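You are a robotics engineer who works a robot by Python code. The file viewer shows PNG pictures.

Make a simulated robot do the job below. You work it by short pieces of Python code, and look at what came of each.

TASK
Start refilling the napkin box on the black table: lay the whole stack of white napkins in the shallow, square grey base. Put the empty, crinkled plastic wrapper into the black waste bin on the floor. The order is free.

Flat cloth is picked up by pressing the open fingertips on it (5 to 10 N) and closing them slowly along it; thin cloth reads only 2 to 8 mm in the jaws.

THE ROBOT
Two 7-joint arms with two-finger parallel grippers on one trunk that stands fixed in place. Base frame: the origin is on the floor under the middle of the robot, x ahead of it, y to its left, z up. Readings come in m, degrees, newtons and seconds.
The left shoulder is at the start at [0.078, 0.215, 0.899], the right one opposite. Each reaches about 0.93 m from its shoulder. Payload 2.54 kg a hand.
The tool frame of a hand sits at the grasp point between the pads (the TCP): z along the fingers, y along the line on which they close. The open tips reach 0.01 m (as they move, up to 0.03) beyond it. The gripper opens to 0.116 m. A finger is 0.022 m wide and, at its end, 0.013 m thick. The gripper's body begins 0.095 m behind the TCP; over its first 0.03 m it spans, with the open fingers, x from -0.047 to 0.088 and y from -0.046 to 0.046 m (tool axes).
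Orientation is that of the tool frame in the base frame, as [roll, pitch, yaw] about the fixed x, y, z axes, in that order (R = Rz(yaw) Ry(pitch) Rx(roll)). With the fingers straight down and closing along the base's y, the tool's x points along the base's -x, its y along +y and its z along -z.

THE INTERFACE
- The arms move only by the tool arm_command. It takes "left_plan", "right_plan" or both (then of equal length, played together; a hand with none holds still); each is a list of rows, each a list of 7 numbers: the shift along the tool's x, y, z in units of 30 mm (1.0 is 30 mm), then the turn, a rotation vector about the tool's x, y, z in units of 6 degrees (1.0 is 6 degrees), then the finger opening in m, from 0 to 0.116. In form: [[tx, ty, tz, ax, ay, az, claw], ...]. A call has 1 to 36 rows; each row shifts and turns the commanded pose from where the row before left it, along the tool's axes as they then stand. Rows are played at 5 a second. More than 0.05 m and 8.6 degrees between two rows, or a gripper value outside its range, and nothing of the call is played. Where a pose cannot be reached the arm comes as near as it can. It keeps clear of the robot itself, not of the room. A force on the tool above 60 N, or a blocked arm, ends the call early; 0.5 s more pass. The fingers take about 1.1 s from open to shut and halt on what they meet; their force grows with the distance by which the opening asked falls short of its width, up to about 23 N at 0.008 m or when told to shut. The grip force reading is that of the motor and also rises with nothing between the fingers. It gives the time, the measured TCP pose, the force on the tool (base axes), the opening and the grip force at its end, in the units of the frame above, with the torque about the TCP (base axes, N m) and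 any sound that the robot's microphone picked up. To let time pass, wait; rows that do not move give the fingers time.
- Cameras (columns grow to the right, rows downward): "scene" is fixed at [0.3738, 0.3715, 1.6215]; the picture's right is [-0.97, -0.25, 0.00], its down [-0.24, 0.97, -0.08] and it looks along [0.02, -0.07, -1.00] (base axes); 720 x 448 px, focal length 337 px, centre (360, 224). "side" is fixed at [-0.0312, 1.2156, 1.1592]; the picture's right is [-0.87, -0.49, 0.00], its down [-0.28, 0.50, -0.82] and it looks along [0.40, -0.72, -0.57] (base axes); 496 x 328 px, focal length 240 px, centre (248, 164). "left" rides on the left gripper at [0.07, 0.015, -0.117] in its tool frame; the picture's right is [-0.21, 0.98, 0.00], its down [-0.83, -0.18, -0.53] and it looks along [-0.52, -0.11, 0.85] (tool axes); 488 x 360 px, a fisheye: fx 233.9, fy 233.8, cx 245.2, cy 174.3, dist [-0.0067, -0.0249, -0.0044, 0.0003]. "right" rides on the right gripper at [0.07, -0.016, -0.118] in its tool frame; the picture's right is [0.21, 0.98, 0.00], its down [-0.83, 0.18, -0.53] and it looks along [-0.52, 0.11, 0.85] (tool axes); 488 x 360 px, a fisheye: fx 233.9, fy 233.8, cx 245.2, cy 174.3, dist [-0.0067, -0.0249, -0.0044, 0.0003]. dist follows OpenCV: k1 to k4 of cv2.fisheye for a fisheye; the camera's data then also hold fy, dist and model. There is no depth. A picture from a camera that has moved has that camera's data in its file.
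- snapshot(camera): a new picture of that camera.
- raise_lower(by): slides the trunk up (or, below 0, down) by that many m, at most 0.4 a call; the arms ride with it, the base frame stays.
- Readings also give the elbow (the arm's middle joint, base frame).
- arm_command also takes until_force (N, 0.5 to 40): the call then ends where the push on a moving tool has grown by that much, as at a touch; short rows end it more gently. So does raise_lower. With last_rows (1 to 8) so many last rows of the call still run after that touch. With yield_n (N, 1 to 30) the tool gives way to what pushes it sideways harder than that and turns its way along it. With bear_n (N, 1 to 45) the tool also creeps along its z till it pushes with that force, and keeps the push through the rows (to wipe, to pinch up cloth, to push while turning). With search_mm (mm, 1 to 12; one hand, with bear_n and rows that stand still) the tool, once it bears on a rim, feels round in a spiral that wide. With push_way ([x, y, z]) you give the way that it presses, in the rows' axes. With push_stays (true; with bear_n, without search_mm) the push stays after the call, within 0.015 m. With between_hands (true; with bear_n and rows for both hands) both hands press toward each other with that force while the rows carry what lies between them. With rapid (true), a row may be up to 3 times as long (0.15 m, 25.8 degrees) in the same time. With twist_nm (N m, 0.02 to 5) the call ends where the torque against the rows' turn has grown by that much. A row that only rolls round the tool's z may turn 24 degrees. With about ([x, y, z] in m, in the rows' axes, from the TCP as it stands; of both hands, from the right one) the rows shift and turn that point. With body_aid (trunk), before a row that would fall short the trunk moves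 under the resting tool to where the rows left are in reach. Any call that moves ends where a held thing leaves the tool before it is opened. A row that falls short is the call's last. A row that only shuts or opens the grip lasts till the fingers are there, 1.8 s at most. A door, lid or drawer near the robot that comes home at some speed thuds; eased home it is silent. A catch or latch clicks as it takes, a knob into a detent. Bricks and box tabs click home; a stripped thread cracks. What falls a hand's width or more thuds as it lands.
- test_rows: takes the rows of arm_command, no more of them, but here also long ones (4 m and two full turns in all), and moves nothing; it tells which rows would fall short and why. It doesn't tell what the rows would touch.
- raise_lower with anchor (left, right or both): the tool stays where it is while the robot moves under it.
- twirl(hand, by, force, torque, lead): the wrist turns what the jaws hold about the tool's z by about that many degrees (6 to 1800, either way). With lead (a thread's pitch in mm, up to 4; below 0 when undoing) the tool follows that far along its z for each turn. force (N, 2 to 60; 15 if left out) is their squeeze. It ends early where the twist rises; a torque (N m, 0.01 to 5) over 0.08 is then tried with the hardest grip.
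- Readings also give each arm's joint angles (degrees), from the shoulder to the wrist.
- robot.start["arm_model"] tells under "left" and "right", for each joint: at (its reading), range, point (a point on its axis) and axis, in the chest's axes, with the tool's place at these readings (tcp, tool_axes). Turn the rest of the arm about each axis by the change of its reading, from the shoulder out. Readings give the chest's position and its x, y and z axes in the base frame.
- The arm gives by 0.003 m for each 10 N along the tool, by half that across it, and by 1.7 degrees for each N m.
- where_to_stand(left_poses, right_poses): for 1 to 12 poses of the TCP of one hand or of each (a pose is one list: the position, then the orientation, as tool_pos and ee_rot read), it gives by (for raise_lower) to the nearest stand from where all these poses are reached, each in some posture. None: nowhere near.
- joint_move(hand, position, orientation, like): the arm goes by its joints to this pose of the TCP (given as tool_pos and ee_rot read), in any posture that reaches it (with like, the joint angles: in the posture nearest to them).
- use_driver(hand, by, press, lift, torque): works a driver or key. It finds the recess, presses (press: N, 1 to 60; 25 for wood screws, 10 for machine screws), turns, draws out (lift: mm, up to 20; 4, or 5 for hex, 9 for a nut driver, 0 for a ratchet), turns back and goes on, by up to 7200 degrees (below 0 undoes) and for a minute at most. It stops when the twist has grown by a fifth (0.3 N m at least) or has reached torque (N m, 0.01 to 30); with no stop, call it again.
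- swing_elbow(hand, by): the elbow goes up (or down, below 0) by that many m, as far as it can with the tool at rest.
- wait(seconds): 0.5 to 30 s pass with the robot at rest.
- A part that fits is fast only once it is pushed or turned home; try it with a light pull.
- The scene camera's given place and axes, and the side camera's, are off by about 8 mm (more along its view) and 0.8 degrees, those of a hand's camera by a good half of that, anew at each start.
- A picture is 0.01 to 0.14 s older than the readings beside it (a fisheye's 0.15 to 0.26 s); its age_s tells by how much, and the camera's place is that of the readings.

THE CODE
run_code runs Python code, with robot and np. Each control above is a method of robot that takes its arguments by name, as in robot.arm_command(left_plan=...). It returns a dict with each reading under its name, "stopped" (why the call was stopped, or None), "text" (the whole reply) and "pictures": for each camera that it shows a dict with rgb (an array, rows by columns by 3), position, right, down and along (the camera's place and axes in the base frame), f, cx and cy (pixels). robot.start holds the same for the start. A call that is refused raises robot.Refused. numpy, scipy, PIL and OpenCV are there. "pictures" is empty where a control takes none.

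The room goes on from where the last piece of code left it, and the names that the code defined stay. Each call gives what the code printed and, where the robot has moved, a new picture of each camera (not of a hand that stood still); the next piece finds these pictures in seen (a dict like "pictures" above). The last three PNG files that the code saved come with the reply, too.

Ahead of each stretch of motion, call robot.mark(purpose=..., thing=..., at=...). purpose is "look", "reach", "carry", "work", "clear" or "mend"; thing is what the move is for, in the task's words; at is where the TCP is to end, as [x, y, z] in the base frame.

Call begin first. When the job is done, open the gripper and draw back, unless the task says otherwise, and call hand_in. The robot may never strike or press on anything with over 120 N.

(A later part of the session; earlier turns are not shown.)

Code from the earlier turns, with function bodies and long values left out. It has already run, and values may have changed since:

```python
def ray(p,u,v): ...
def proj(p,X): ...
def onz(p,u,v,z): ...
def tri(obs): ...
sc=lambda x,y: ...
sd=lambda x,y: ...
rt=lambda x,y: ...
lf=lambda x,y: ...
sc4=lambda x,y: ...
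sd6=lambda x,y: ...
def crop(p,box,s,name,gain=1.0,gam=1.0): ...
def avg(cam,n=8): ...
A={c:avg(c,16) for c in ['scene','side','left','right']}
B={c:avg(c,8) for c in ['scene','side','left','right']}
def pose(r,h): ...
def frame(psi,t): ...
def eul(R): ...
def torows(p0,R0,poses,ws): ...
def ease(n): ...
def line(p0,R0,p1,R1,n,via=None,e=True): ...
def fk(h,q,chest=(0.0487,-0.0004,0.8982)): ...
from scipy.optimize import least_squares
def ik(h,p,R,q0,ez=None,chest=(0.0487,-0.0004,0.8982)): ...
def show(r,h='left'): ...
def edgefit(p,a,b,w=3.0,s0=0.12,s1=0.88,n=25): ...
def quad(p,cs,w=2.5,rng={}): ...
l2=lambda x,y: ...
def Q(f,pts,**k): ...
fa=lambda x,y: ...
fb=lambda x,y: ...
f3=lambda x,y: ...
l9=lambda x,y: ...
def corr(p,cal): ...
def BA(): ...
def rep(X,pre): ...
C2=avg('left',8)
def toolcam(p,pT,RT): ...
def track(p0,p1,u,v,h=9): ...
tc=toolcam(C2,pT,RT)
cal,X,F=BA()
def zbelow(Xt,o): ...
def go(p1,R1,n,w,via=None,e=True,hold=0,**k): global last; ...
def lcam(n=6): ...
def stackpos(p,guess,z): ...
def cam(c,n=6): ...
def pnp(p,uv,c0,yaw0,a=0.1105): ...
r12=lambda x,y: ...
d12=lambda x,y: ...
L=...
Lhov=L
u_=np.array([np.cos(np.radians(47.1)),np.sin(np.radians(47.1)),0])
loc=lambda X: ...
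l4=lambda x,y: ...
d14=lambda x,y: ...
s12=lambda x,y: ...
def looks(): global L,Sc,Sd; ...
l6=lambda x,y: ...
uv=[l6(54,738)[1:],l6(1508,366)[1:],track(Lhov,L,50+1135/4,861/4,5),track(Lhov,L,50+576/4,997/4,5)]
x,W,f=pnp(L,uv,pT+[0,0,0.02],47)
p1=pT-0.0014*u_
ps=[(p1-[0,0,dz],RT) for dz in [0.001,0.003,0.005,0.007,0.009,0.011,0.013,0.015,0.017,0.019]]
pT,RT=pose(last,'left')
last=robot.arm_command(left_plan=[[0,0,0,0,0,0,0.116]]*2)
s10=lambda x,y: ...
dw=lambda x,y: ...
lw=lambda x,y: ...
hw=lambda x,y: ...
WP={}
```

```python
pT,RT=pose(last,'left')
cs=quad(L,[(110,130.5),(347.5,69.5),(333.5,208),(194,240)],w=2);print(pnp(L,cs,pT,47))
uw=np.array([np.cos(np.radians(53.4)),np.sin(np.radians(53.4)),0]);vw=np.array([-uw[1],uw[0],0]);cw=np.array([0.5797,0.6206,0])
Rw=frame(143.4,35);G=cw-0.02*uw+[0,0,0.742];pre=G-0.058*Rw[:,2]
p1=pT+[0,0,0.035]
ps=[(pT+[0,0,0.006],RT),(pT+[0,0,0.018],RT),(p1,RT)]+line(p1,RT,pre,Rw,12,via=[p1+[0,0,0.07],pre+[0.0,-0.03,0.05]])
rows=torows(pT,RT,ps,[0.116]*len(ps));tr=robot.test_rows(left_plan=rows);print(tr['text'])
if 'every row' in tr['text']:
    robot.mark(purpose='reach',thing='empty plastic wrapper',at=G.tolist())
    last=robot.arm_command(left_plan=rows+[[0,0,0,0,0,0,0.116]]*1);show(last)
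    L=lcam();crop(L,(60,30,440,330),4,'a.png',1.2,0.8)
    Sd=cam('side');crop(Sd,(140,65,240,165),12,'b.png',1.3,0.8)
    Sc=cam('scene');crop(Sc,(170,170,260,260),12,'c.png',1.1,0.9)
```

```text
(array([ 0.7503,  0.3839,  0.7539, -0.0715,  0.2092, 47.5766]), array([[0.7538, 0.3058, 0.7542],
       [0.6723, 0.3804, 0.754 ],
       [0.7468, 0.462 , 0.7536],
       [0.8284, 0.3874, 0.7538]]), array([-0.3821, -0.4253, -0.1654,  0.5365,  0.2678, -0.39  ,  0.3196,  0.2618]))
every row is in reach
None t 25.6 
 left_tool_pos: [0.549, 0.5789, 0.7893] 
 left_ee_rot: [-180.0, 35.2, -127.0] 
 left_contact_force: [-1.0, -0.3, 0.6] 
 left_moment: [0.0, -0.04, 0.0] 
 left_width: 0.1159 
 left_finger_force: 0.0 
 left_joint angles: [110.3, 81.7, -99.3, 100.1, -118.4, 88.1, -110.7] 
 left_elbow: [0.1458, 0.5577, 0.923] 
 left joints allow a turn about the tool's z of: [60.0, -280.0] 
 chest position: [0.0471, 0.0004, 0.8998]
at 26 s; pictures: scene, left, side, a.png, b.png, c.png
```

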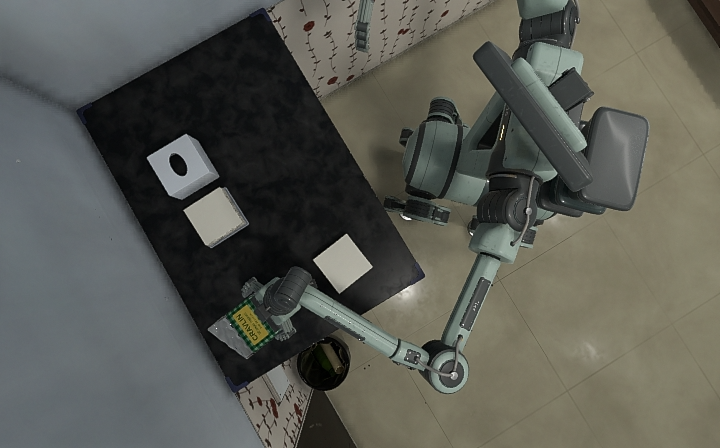

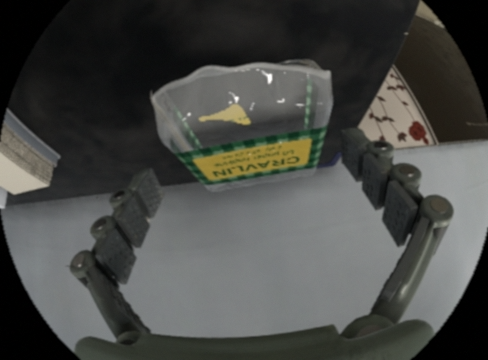

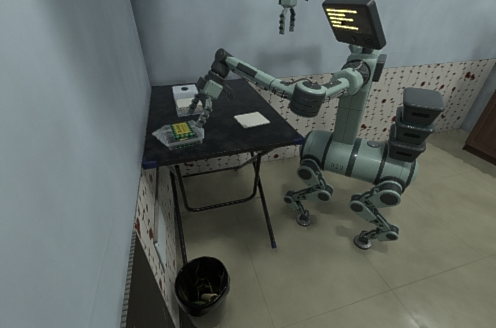

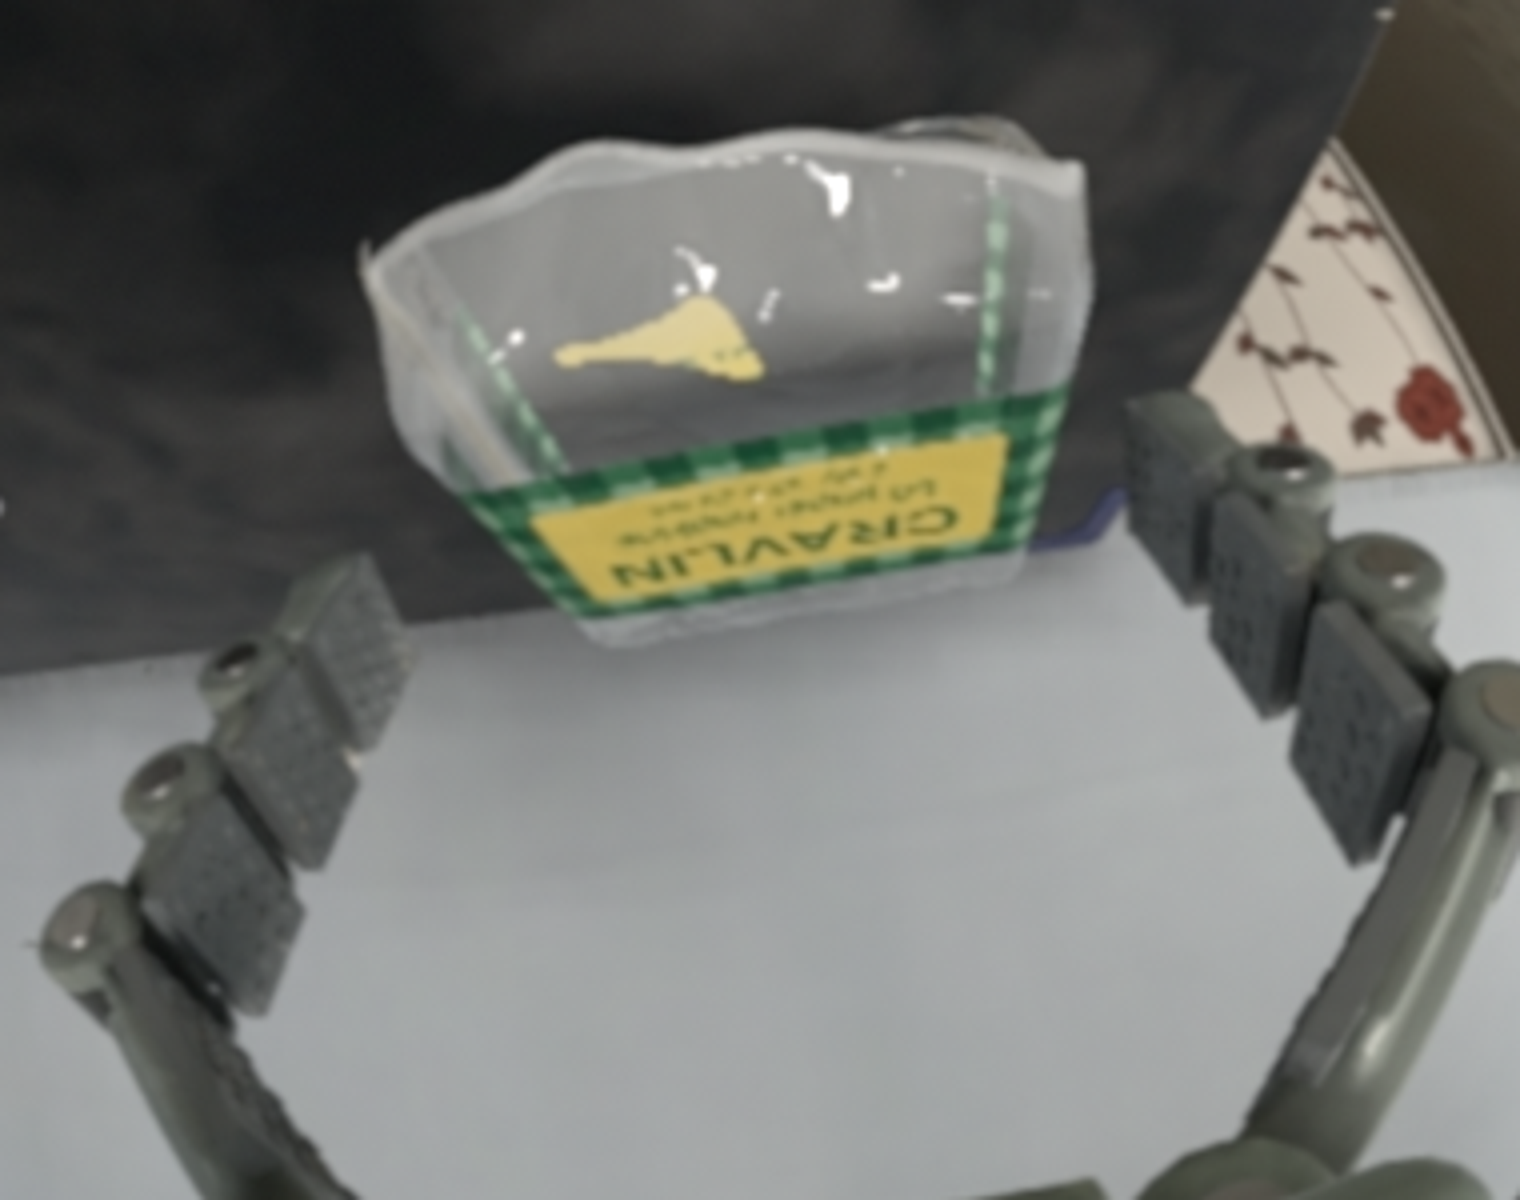

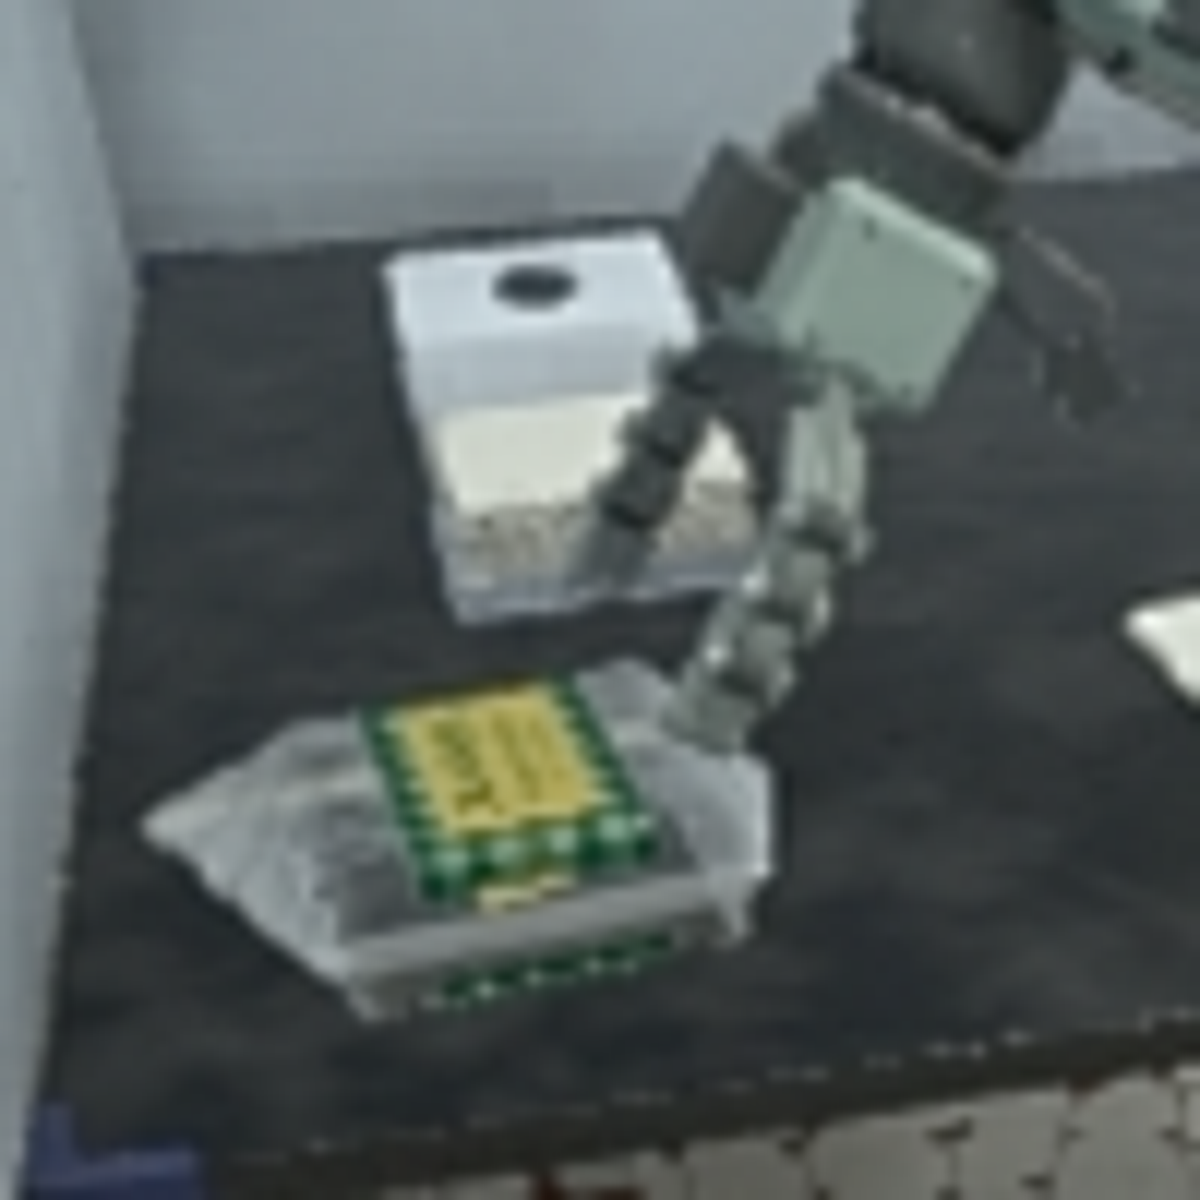

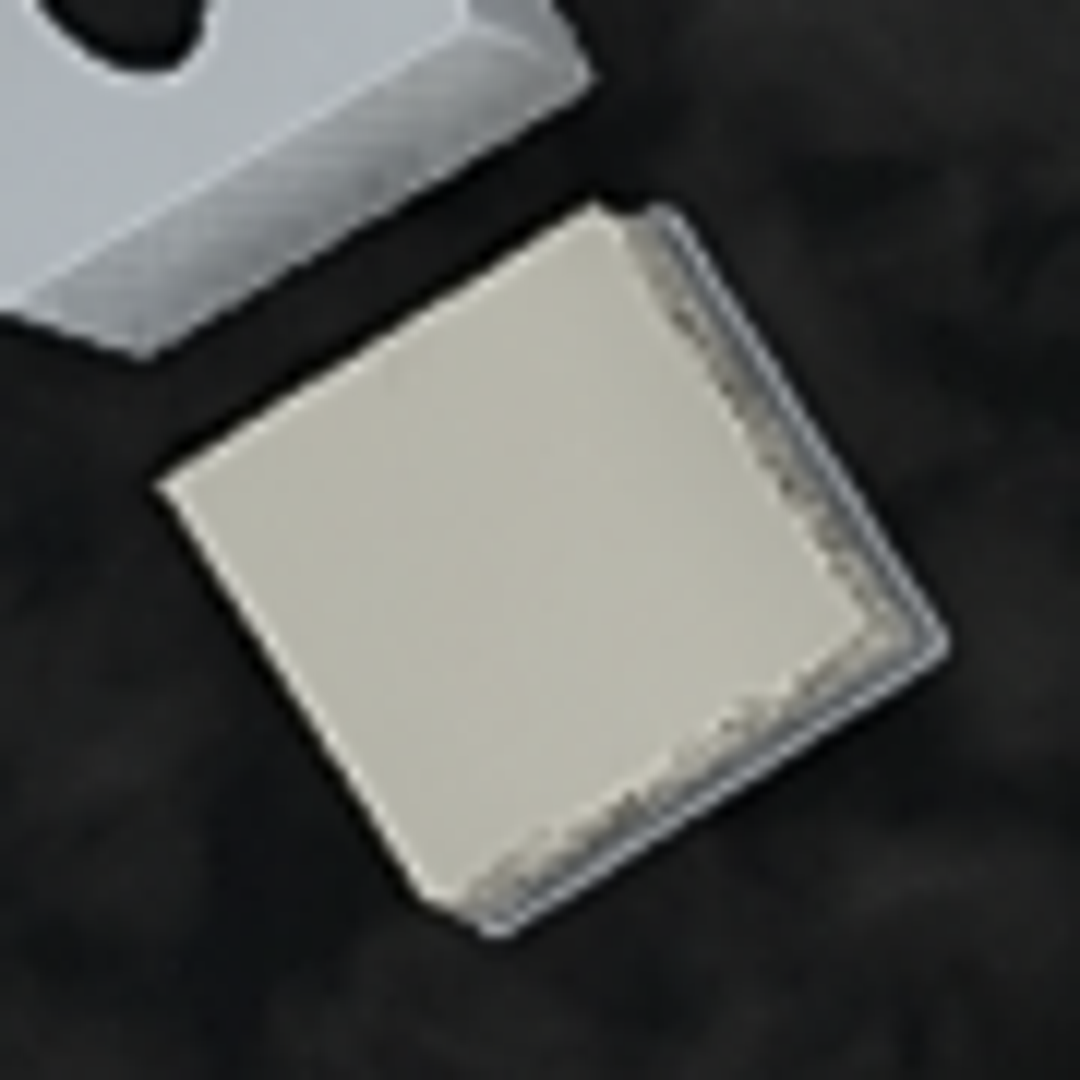

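```python
pT,RT=pose(last,'left');Lw=L
w4=lambda x,y:(Lw,60+x/4,30+y/4)
lw_=lambda X:np.array([(X-cw)@uw,(X-cw)@vw,X[2]])
for a in [(530,515),(1008,430),(1000,542),(595,606)]: print('label',lw_(onz(*w4(*a),0.761)))
for a in [(455,495),(1070,388),(1028,550),(578,617),(395,440),(1093,290)]: print('edge',lw_(onz(*w4(*a),0.758)),lw_(onz(*w4(*a),0.754)))
for a in [(362,270),(1085,162)]: print('corner',lw_(onz(*w4(*a),0.739)))
print('tcp',lw_(pT),toolcam(L,pT,RT)['position'],corr(tc,cal)['position'])
for a in [(540,212),(305,395),(860,560),(600,778),(720,680),(420,305)]: print('scene',lw_(onz(*s10(*a),0.755)),lw_(onz(*s10(*a),0.735)),lw_(onz(*s10(*a),0.716)))
```

```text
label [-0.026  -0.0423  0.761 ]
label [-0.0219  0.0483  0.761 ]
label [0.03   0.0504 0.761 ]
label [ 0.022  -0.0455  0.761 ]
edge [-0.0343 -0.0542  0.758 ] [-0.028  -0.0573  0.754 ]
edge [-0.0279  0.0608  0.758 ] [-0.0213  0.0629  0.754 ]
edge [0.0457 0.0597 0.758 ] [0.0557 0.0617 0.754 ]
edge [ 0.0336 -0.0537  0.758 ] [ 0.043  -0.0569  0.754 ]
edge [-0.0558 -0.0553  0.758 ] [-0.0505 -0.0585  0.754 ]
edge [-0.0562  0.0613  0.758 ] [-0.0509  0.0634  0.754 ]
corner [-0.078  -0.0514  0.739 ]
corner [-0.0661  0.0657  0.739 ]
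tcp [-0.0518 -0.0002  0.7893] [ 0.0659  0.0141 -0.1155] [ 0.0667  0.0136 -0.1128]
scene [-0.0384 -0.059   0.755 ] [-0.0319 -0.0608  0.735 ] [-0.0257 -0.0624  0.716 ]
scene [ 0.035  -0.0604  0.755 ] [ 0.0432 -0.0622  0.735 ] [ 0.051  -0.0639  0.716 ]
scene [-0.0473  0.0599  0.755 ] [-0.041   0.0609  0.735 ] [-0.035   0.0619  0.716 ]
scene [0.0358 0.0607 0.755 ] [0.044  0.0617 0.735 ] [0.0519 0.0627 0.716 ]
scene [-0.0021  0.0609  0.755 ] [0.0053 0.0619 0.735 ] [0.0123 0.0628 0.716 ]
scene [-0.0009 -0.0598  0.755 ] [ 0.0065 -0.0616  0.735 ] [ 0.0135 -0.0633  0.716 ]
at 26 s; pictures: none, as the robot has not moved
```

```python
G2=G+0.002*vw
go(G2,Rw,12,0.116,via=[pT+0.002*vw+0.02*RT[:,2]],e=False,until_force=3)
def lookw():
    global L,Sd,Sc
    L=lcam();crop(L,(60,30,440,330),4,'a.png',1.2,0.8)
    Sd=cam('side');crop(Sd,(140,75,240,175),11,'b.png',1.3,0.8)
    Sc=cam('scene');crop(Sc,(195,260,315,380),9,'c.png',1.2,0.8)
lookw()
```

```text
None t 28.6 
 left_tool_pos: [0.5667, 0.6051, 0.741] 
 left_ee_rot: [-179.9, 34.8, -126.4] 
 left_contact_force: [-0.2, -0.2, 0.3] 
 left_moment: [0.01, -0.03, 0.01] 
 left_width: 0.1159 
 left_finger_force: 0.1 
 left_joint angles: [104.7, 80.8, -101.3, 94.4, -119.6, 79.6, -110.8] 
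 left_elbow: [0.154, 0.5568, 0.9146] 
 left joints allow a turn about the tool's z of: [60.0, -280.0] 
 chest position: [0.0471, 0.0004, 0.8998]
at 29 s; pictures: scene, left, side, a.png, b.png, c.png
```

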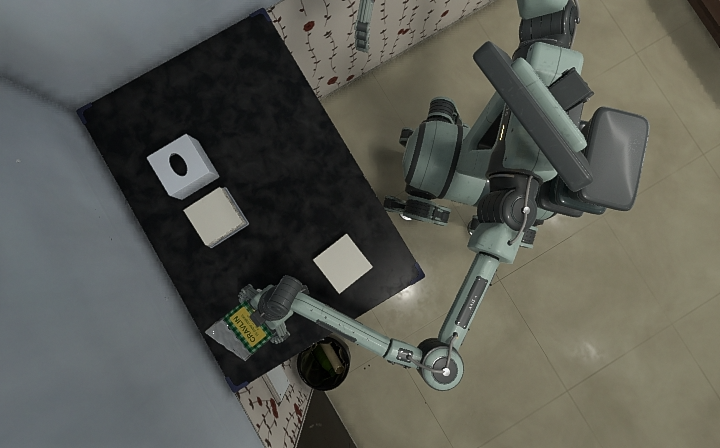

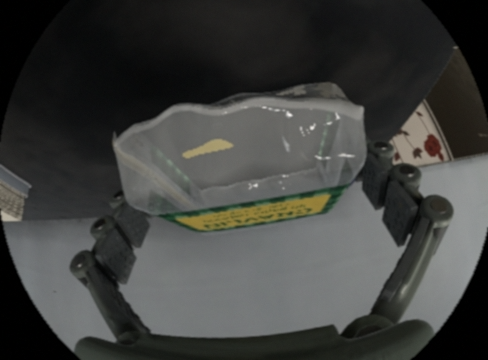

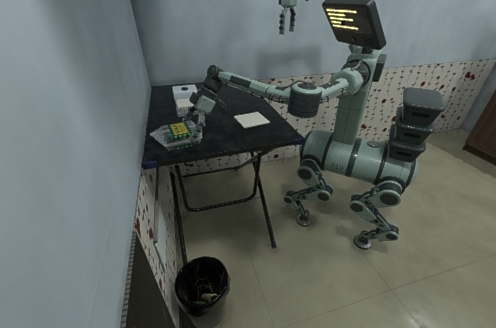

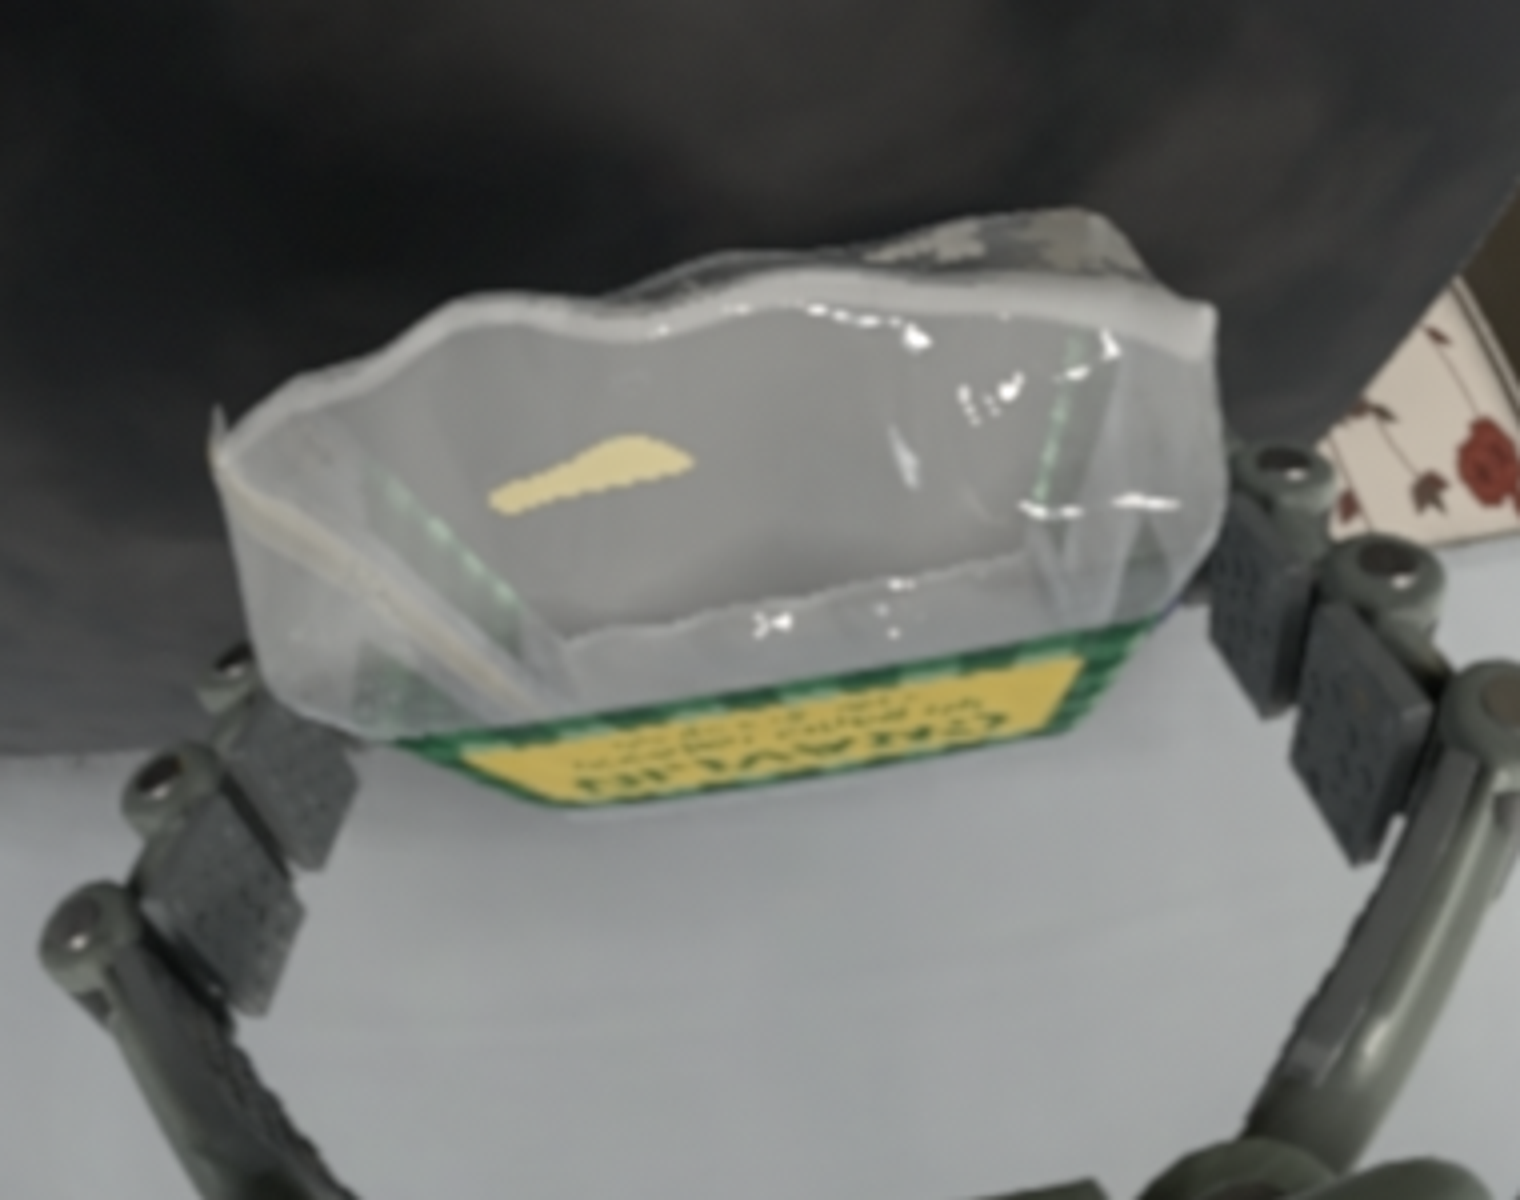

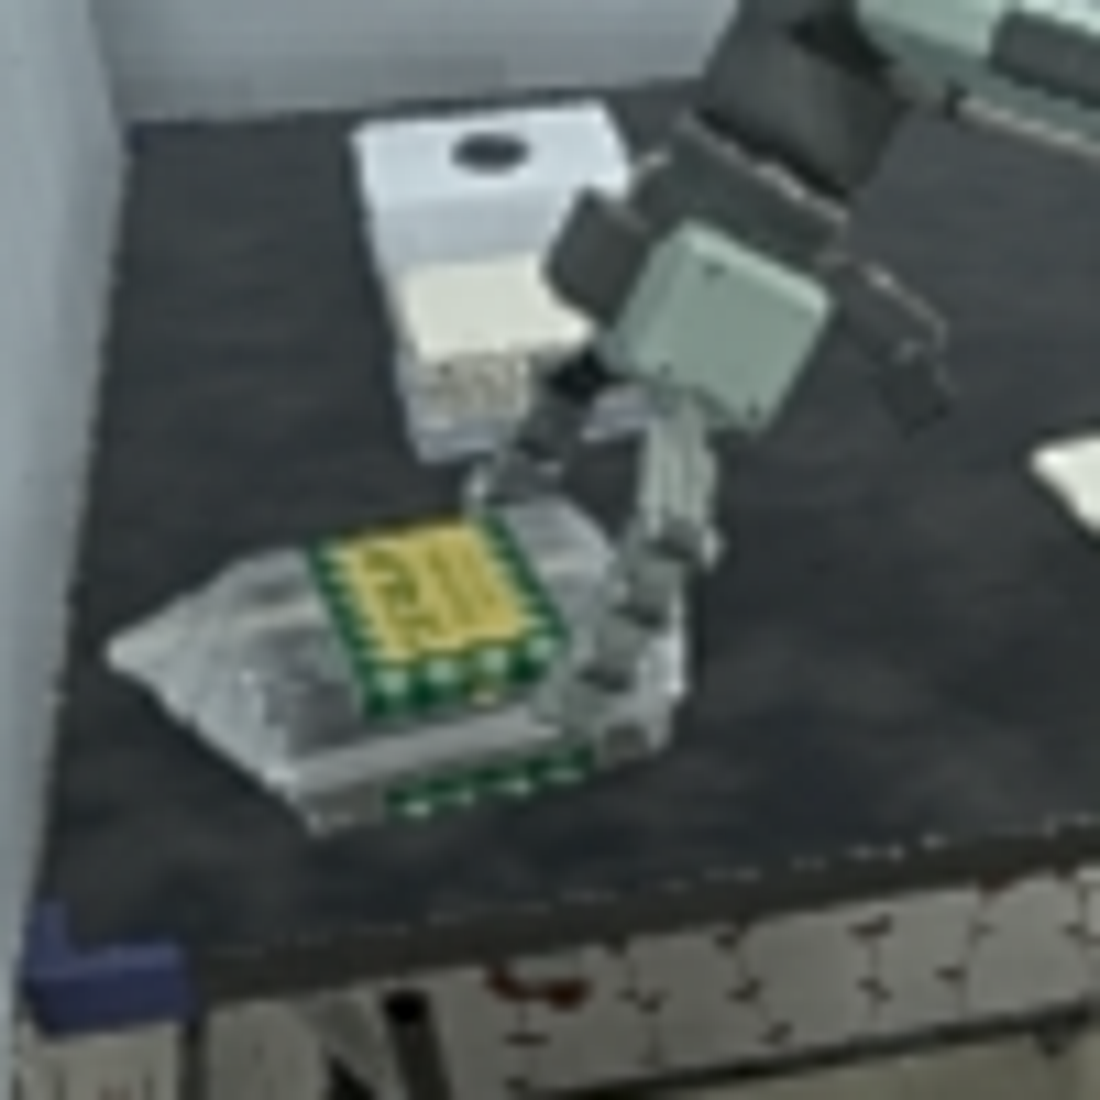

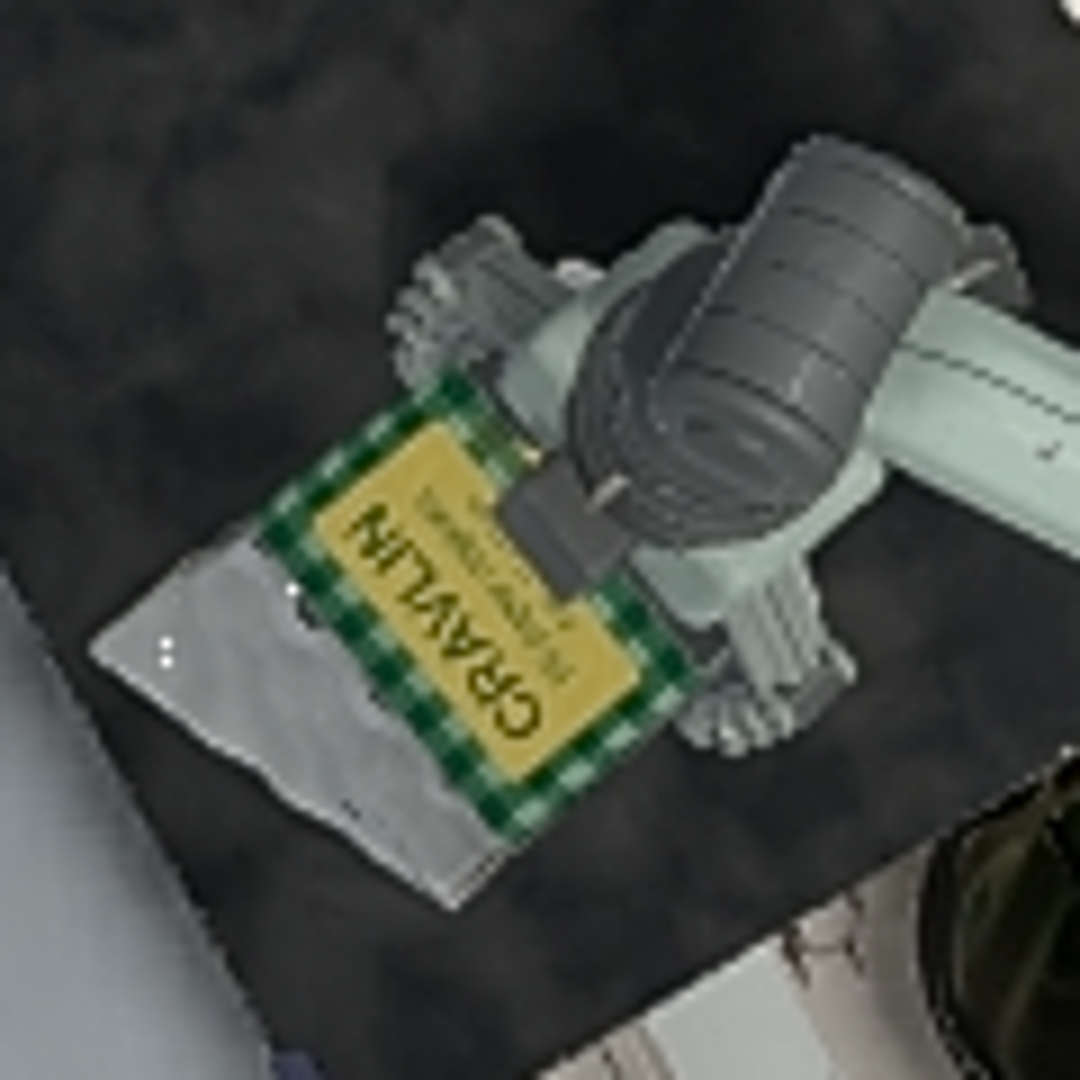

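```python
pT,RT=pose(last,'left')
go(pT+[0,0,0.003],RT,6,[0.108,0.098,0.088,0.078,0.068,0.06],e=False,hold=1)
lookw()
```

```text
None t 36.5 
 left_tool_pos: [0.5674, 0.6051, 0.7451] 
 left_ee_rot: [-179.8, 34.8, -126.4] 
 left_contact_force: [-0.4, 0.7, 0.6] 
 left_moment: [-0.01, 0.01, -0.03] 
 left_width: 0.0588 
 left_finger_force: 0.4 
 left_joint angles: [104.9, 80.7, -101.0, 94.4, -119.6, 80.0, -111.0] 
 left_elbow: [0.1554, 0.5566, 0.9158] 
 left joints allow a turn about the tool's z of: [60.0, -280.0] 
 chest position: [0.0471, 0.0004, 0.8998]
at 37 s; pictures: scene, left, side, a.png, b.png, c.png
```

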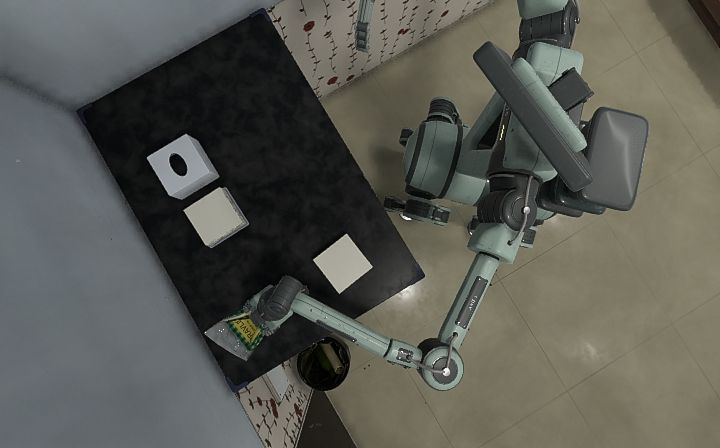

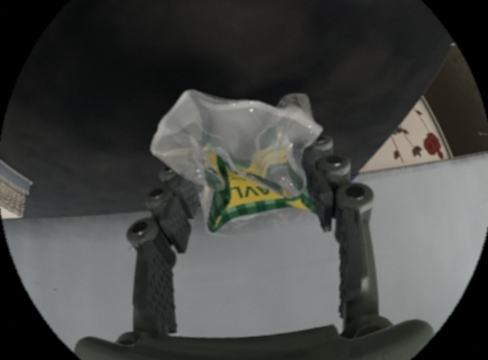

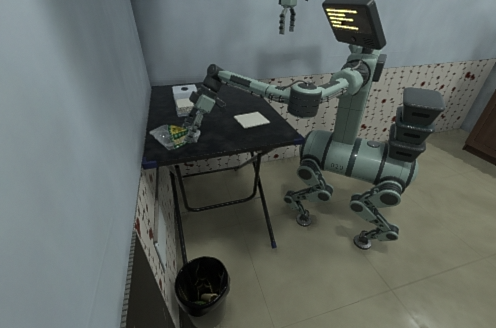

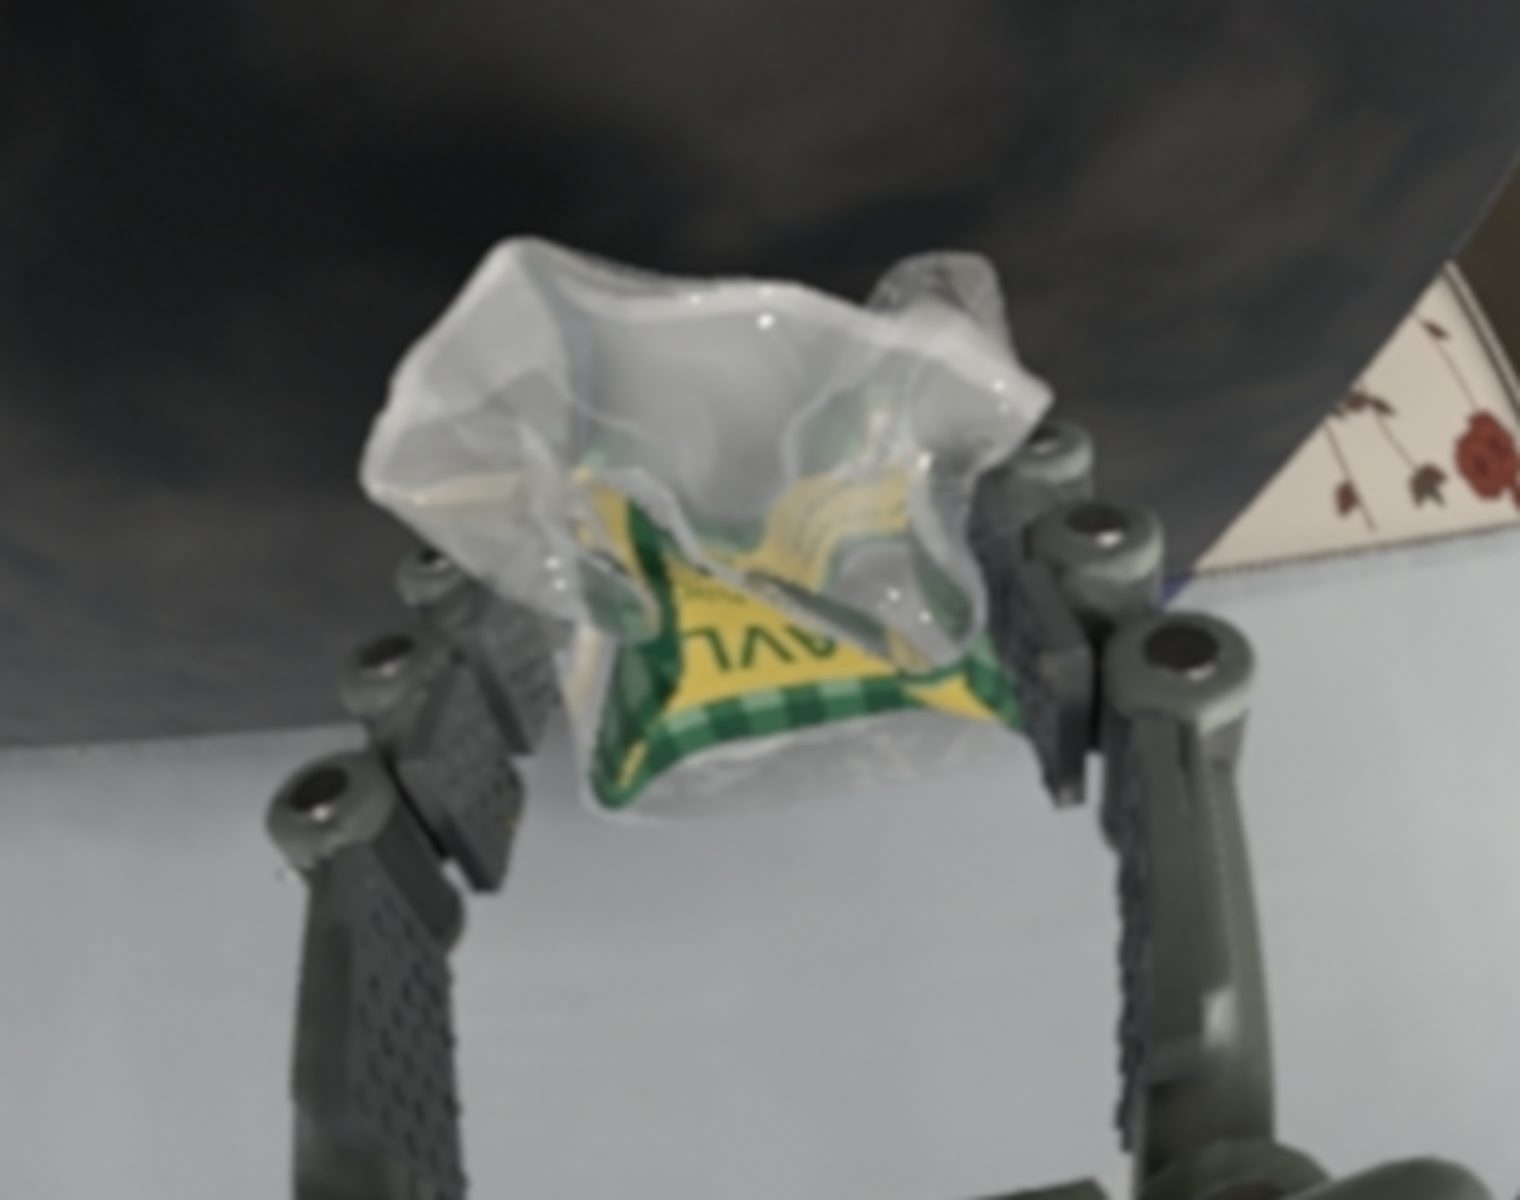

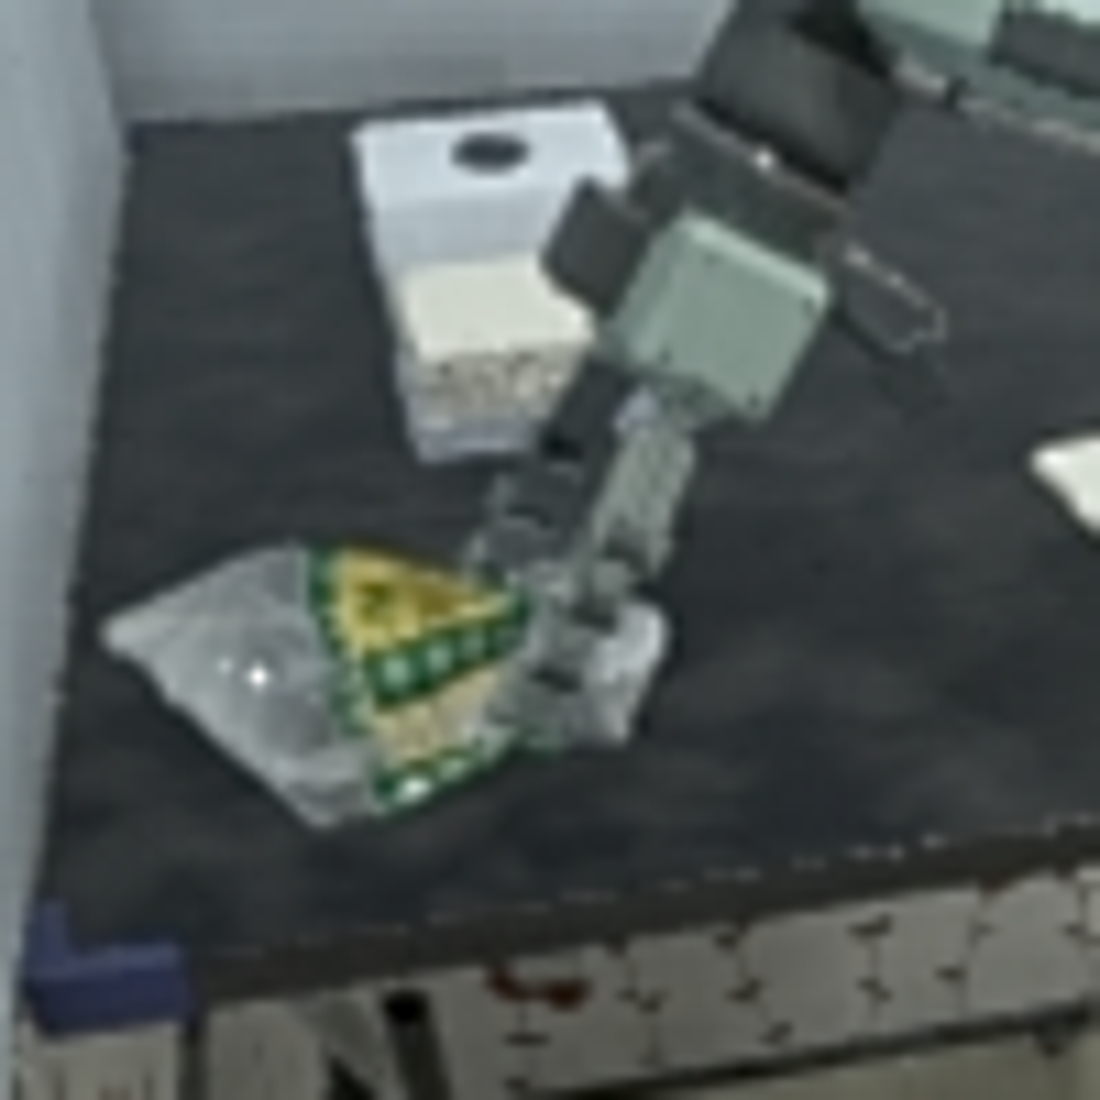

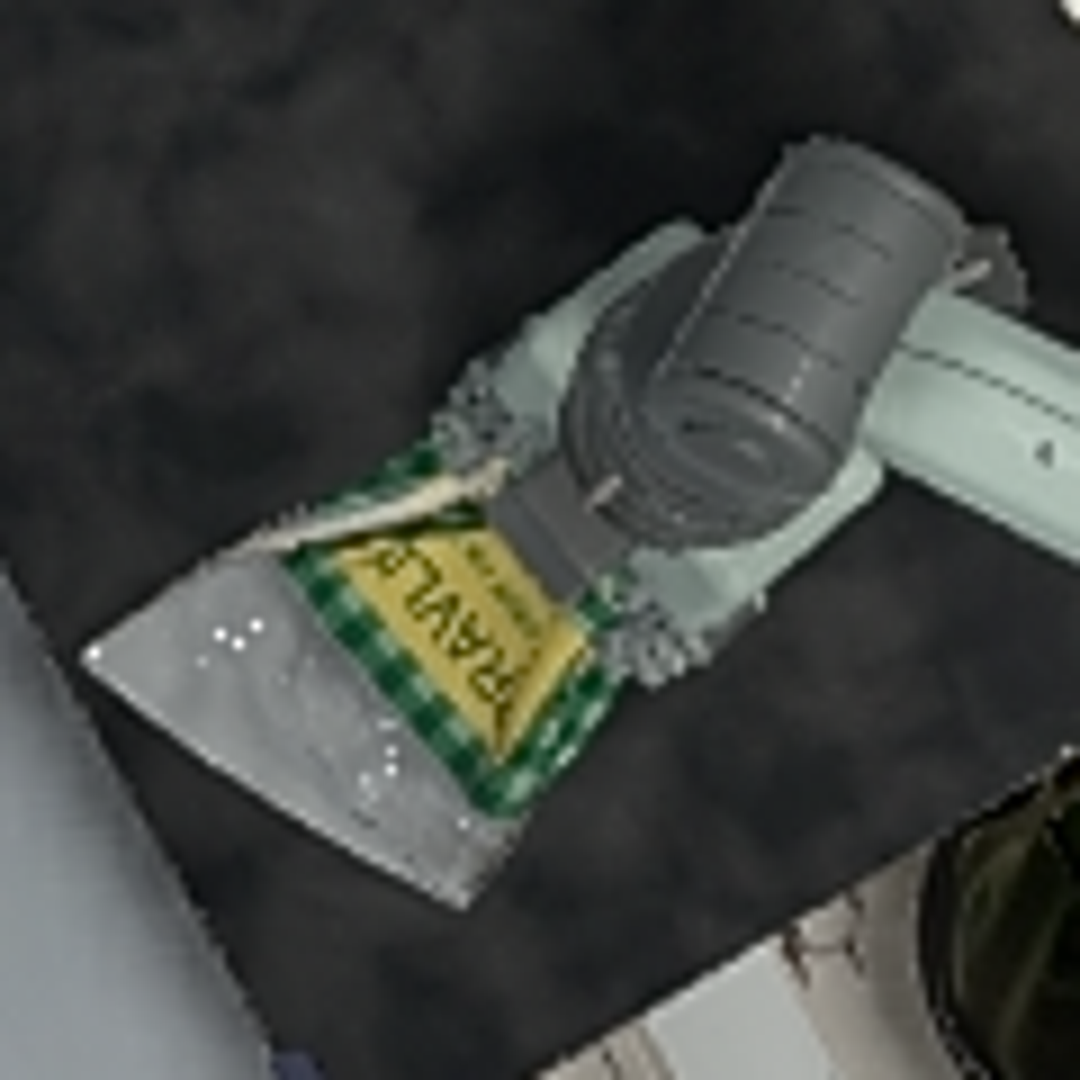

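```python
last=robot.arm_command(left_plan=[[0,0,0,0,0,0,0.0]]);show(last)
lookw()
# bin rim from the two fixed cameras
S_=corr(B['scene'],cal);D_=corr(B['side'],cal);L_=corr(A['left'],cal)
ob=[(S_,280+x/10,320+y/10) for x,y in [(470,168),(600,225),(680,340),(697,450),(650,590),(550,680),(430,710),(300,665),(205,560),(172,440),(190,340)]]+[(D_,160+x/10,240+y/10) for x,y in [(450,165),(560,185),(640,270),(680,400),(640,540),(540,640),(400,690),(260,645),(175,545),(152,450),(200,310),(320,200)]]
def f(x): return [np.linalg.norm(onz(*o,x[2])[:2]-x[:2])-x[3] for o in ob]
s=least_squares(f,[0.39,0.85,0.23,0.1]);BIN=s.x;print(BIN,np.abs(s.fun).max())
print('wall',onz(S_,0,73,0.711),onz(S_,79,112,0.711),onz(S_,234,392,0.711),'floor',onz(S_,323.5,391,0),onz(S_,357,447,0))
print('tube top',tri([(S_,339.5,370),(D_,214.5,298)]))
```

```text
None t 41.7 
 left_tool_pos: [0.5667, 0.6063, 0.7449] 
 left_ee_rot: [-180.0, 34.7, -126.5] 
 left_contact_force: [-0.6, 0.0, 0.5] 
 left_mean force: [0.0, 0.05, 0.4] 
 left_moment: [0.01, 0.0, 0.0] 
 left_width: 0.0025 
 left_finger_force: 9.6 
 left_joint angles: [104.9, 80.6, -100.8, 94.2, -119.4, 80.3, -111.3] 
 left_elbow: [0.1531, 0.5561, 0.9189] 
 left joints allow a turn about the tool's z of: [60.0, -280.0] 
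 chest position: [0.0471, 0.0004, 0.8998]
[0.3826 0.8458 0.2421 0.1041] 0.004939751865725678
wall [1.4412 0.1443 0.711 ] [1.1996 0.1958 0.711 ] [0.5876 0.8105 0.711 ] floor [0.3534 1.0494 0.    ] [0.1407 1.2542 0.    ]
tube top (array([0.313 , 0.8664, 0.2079]), [[0.2, -0.1], [-0.2, -0.0]])
at 42 s; pictures: scene, left, side, a.png, b.png, c.png
```

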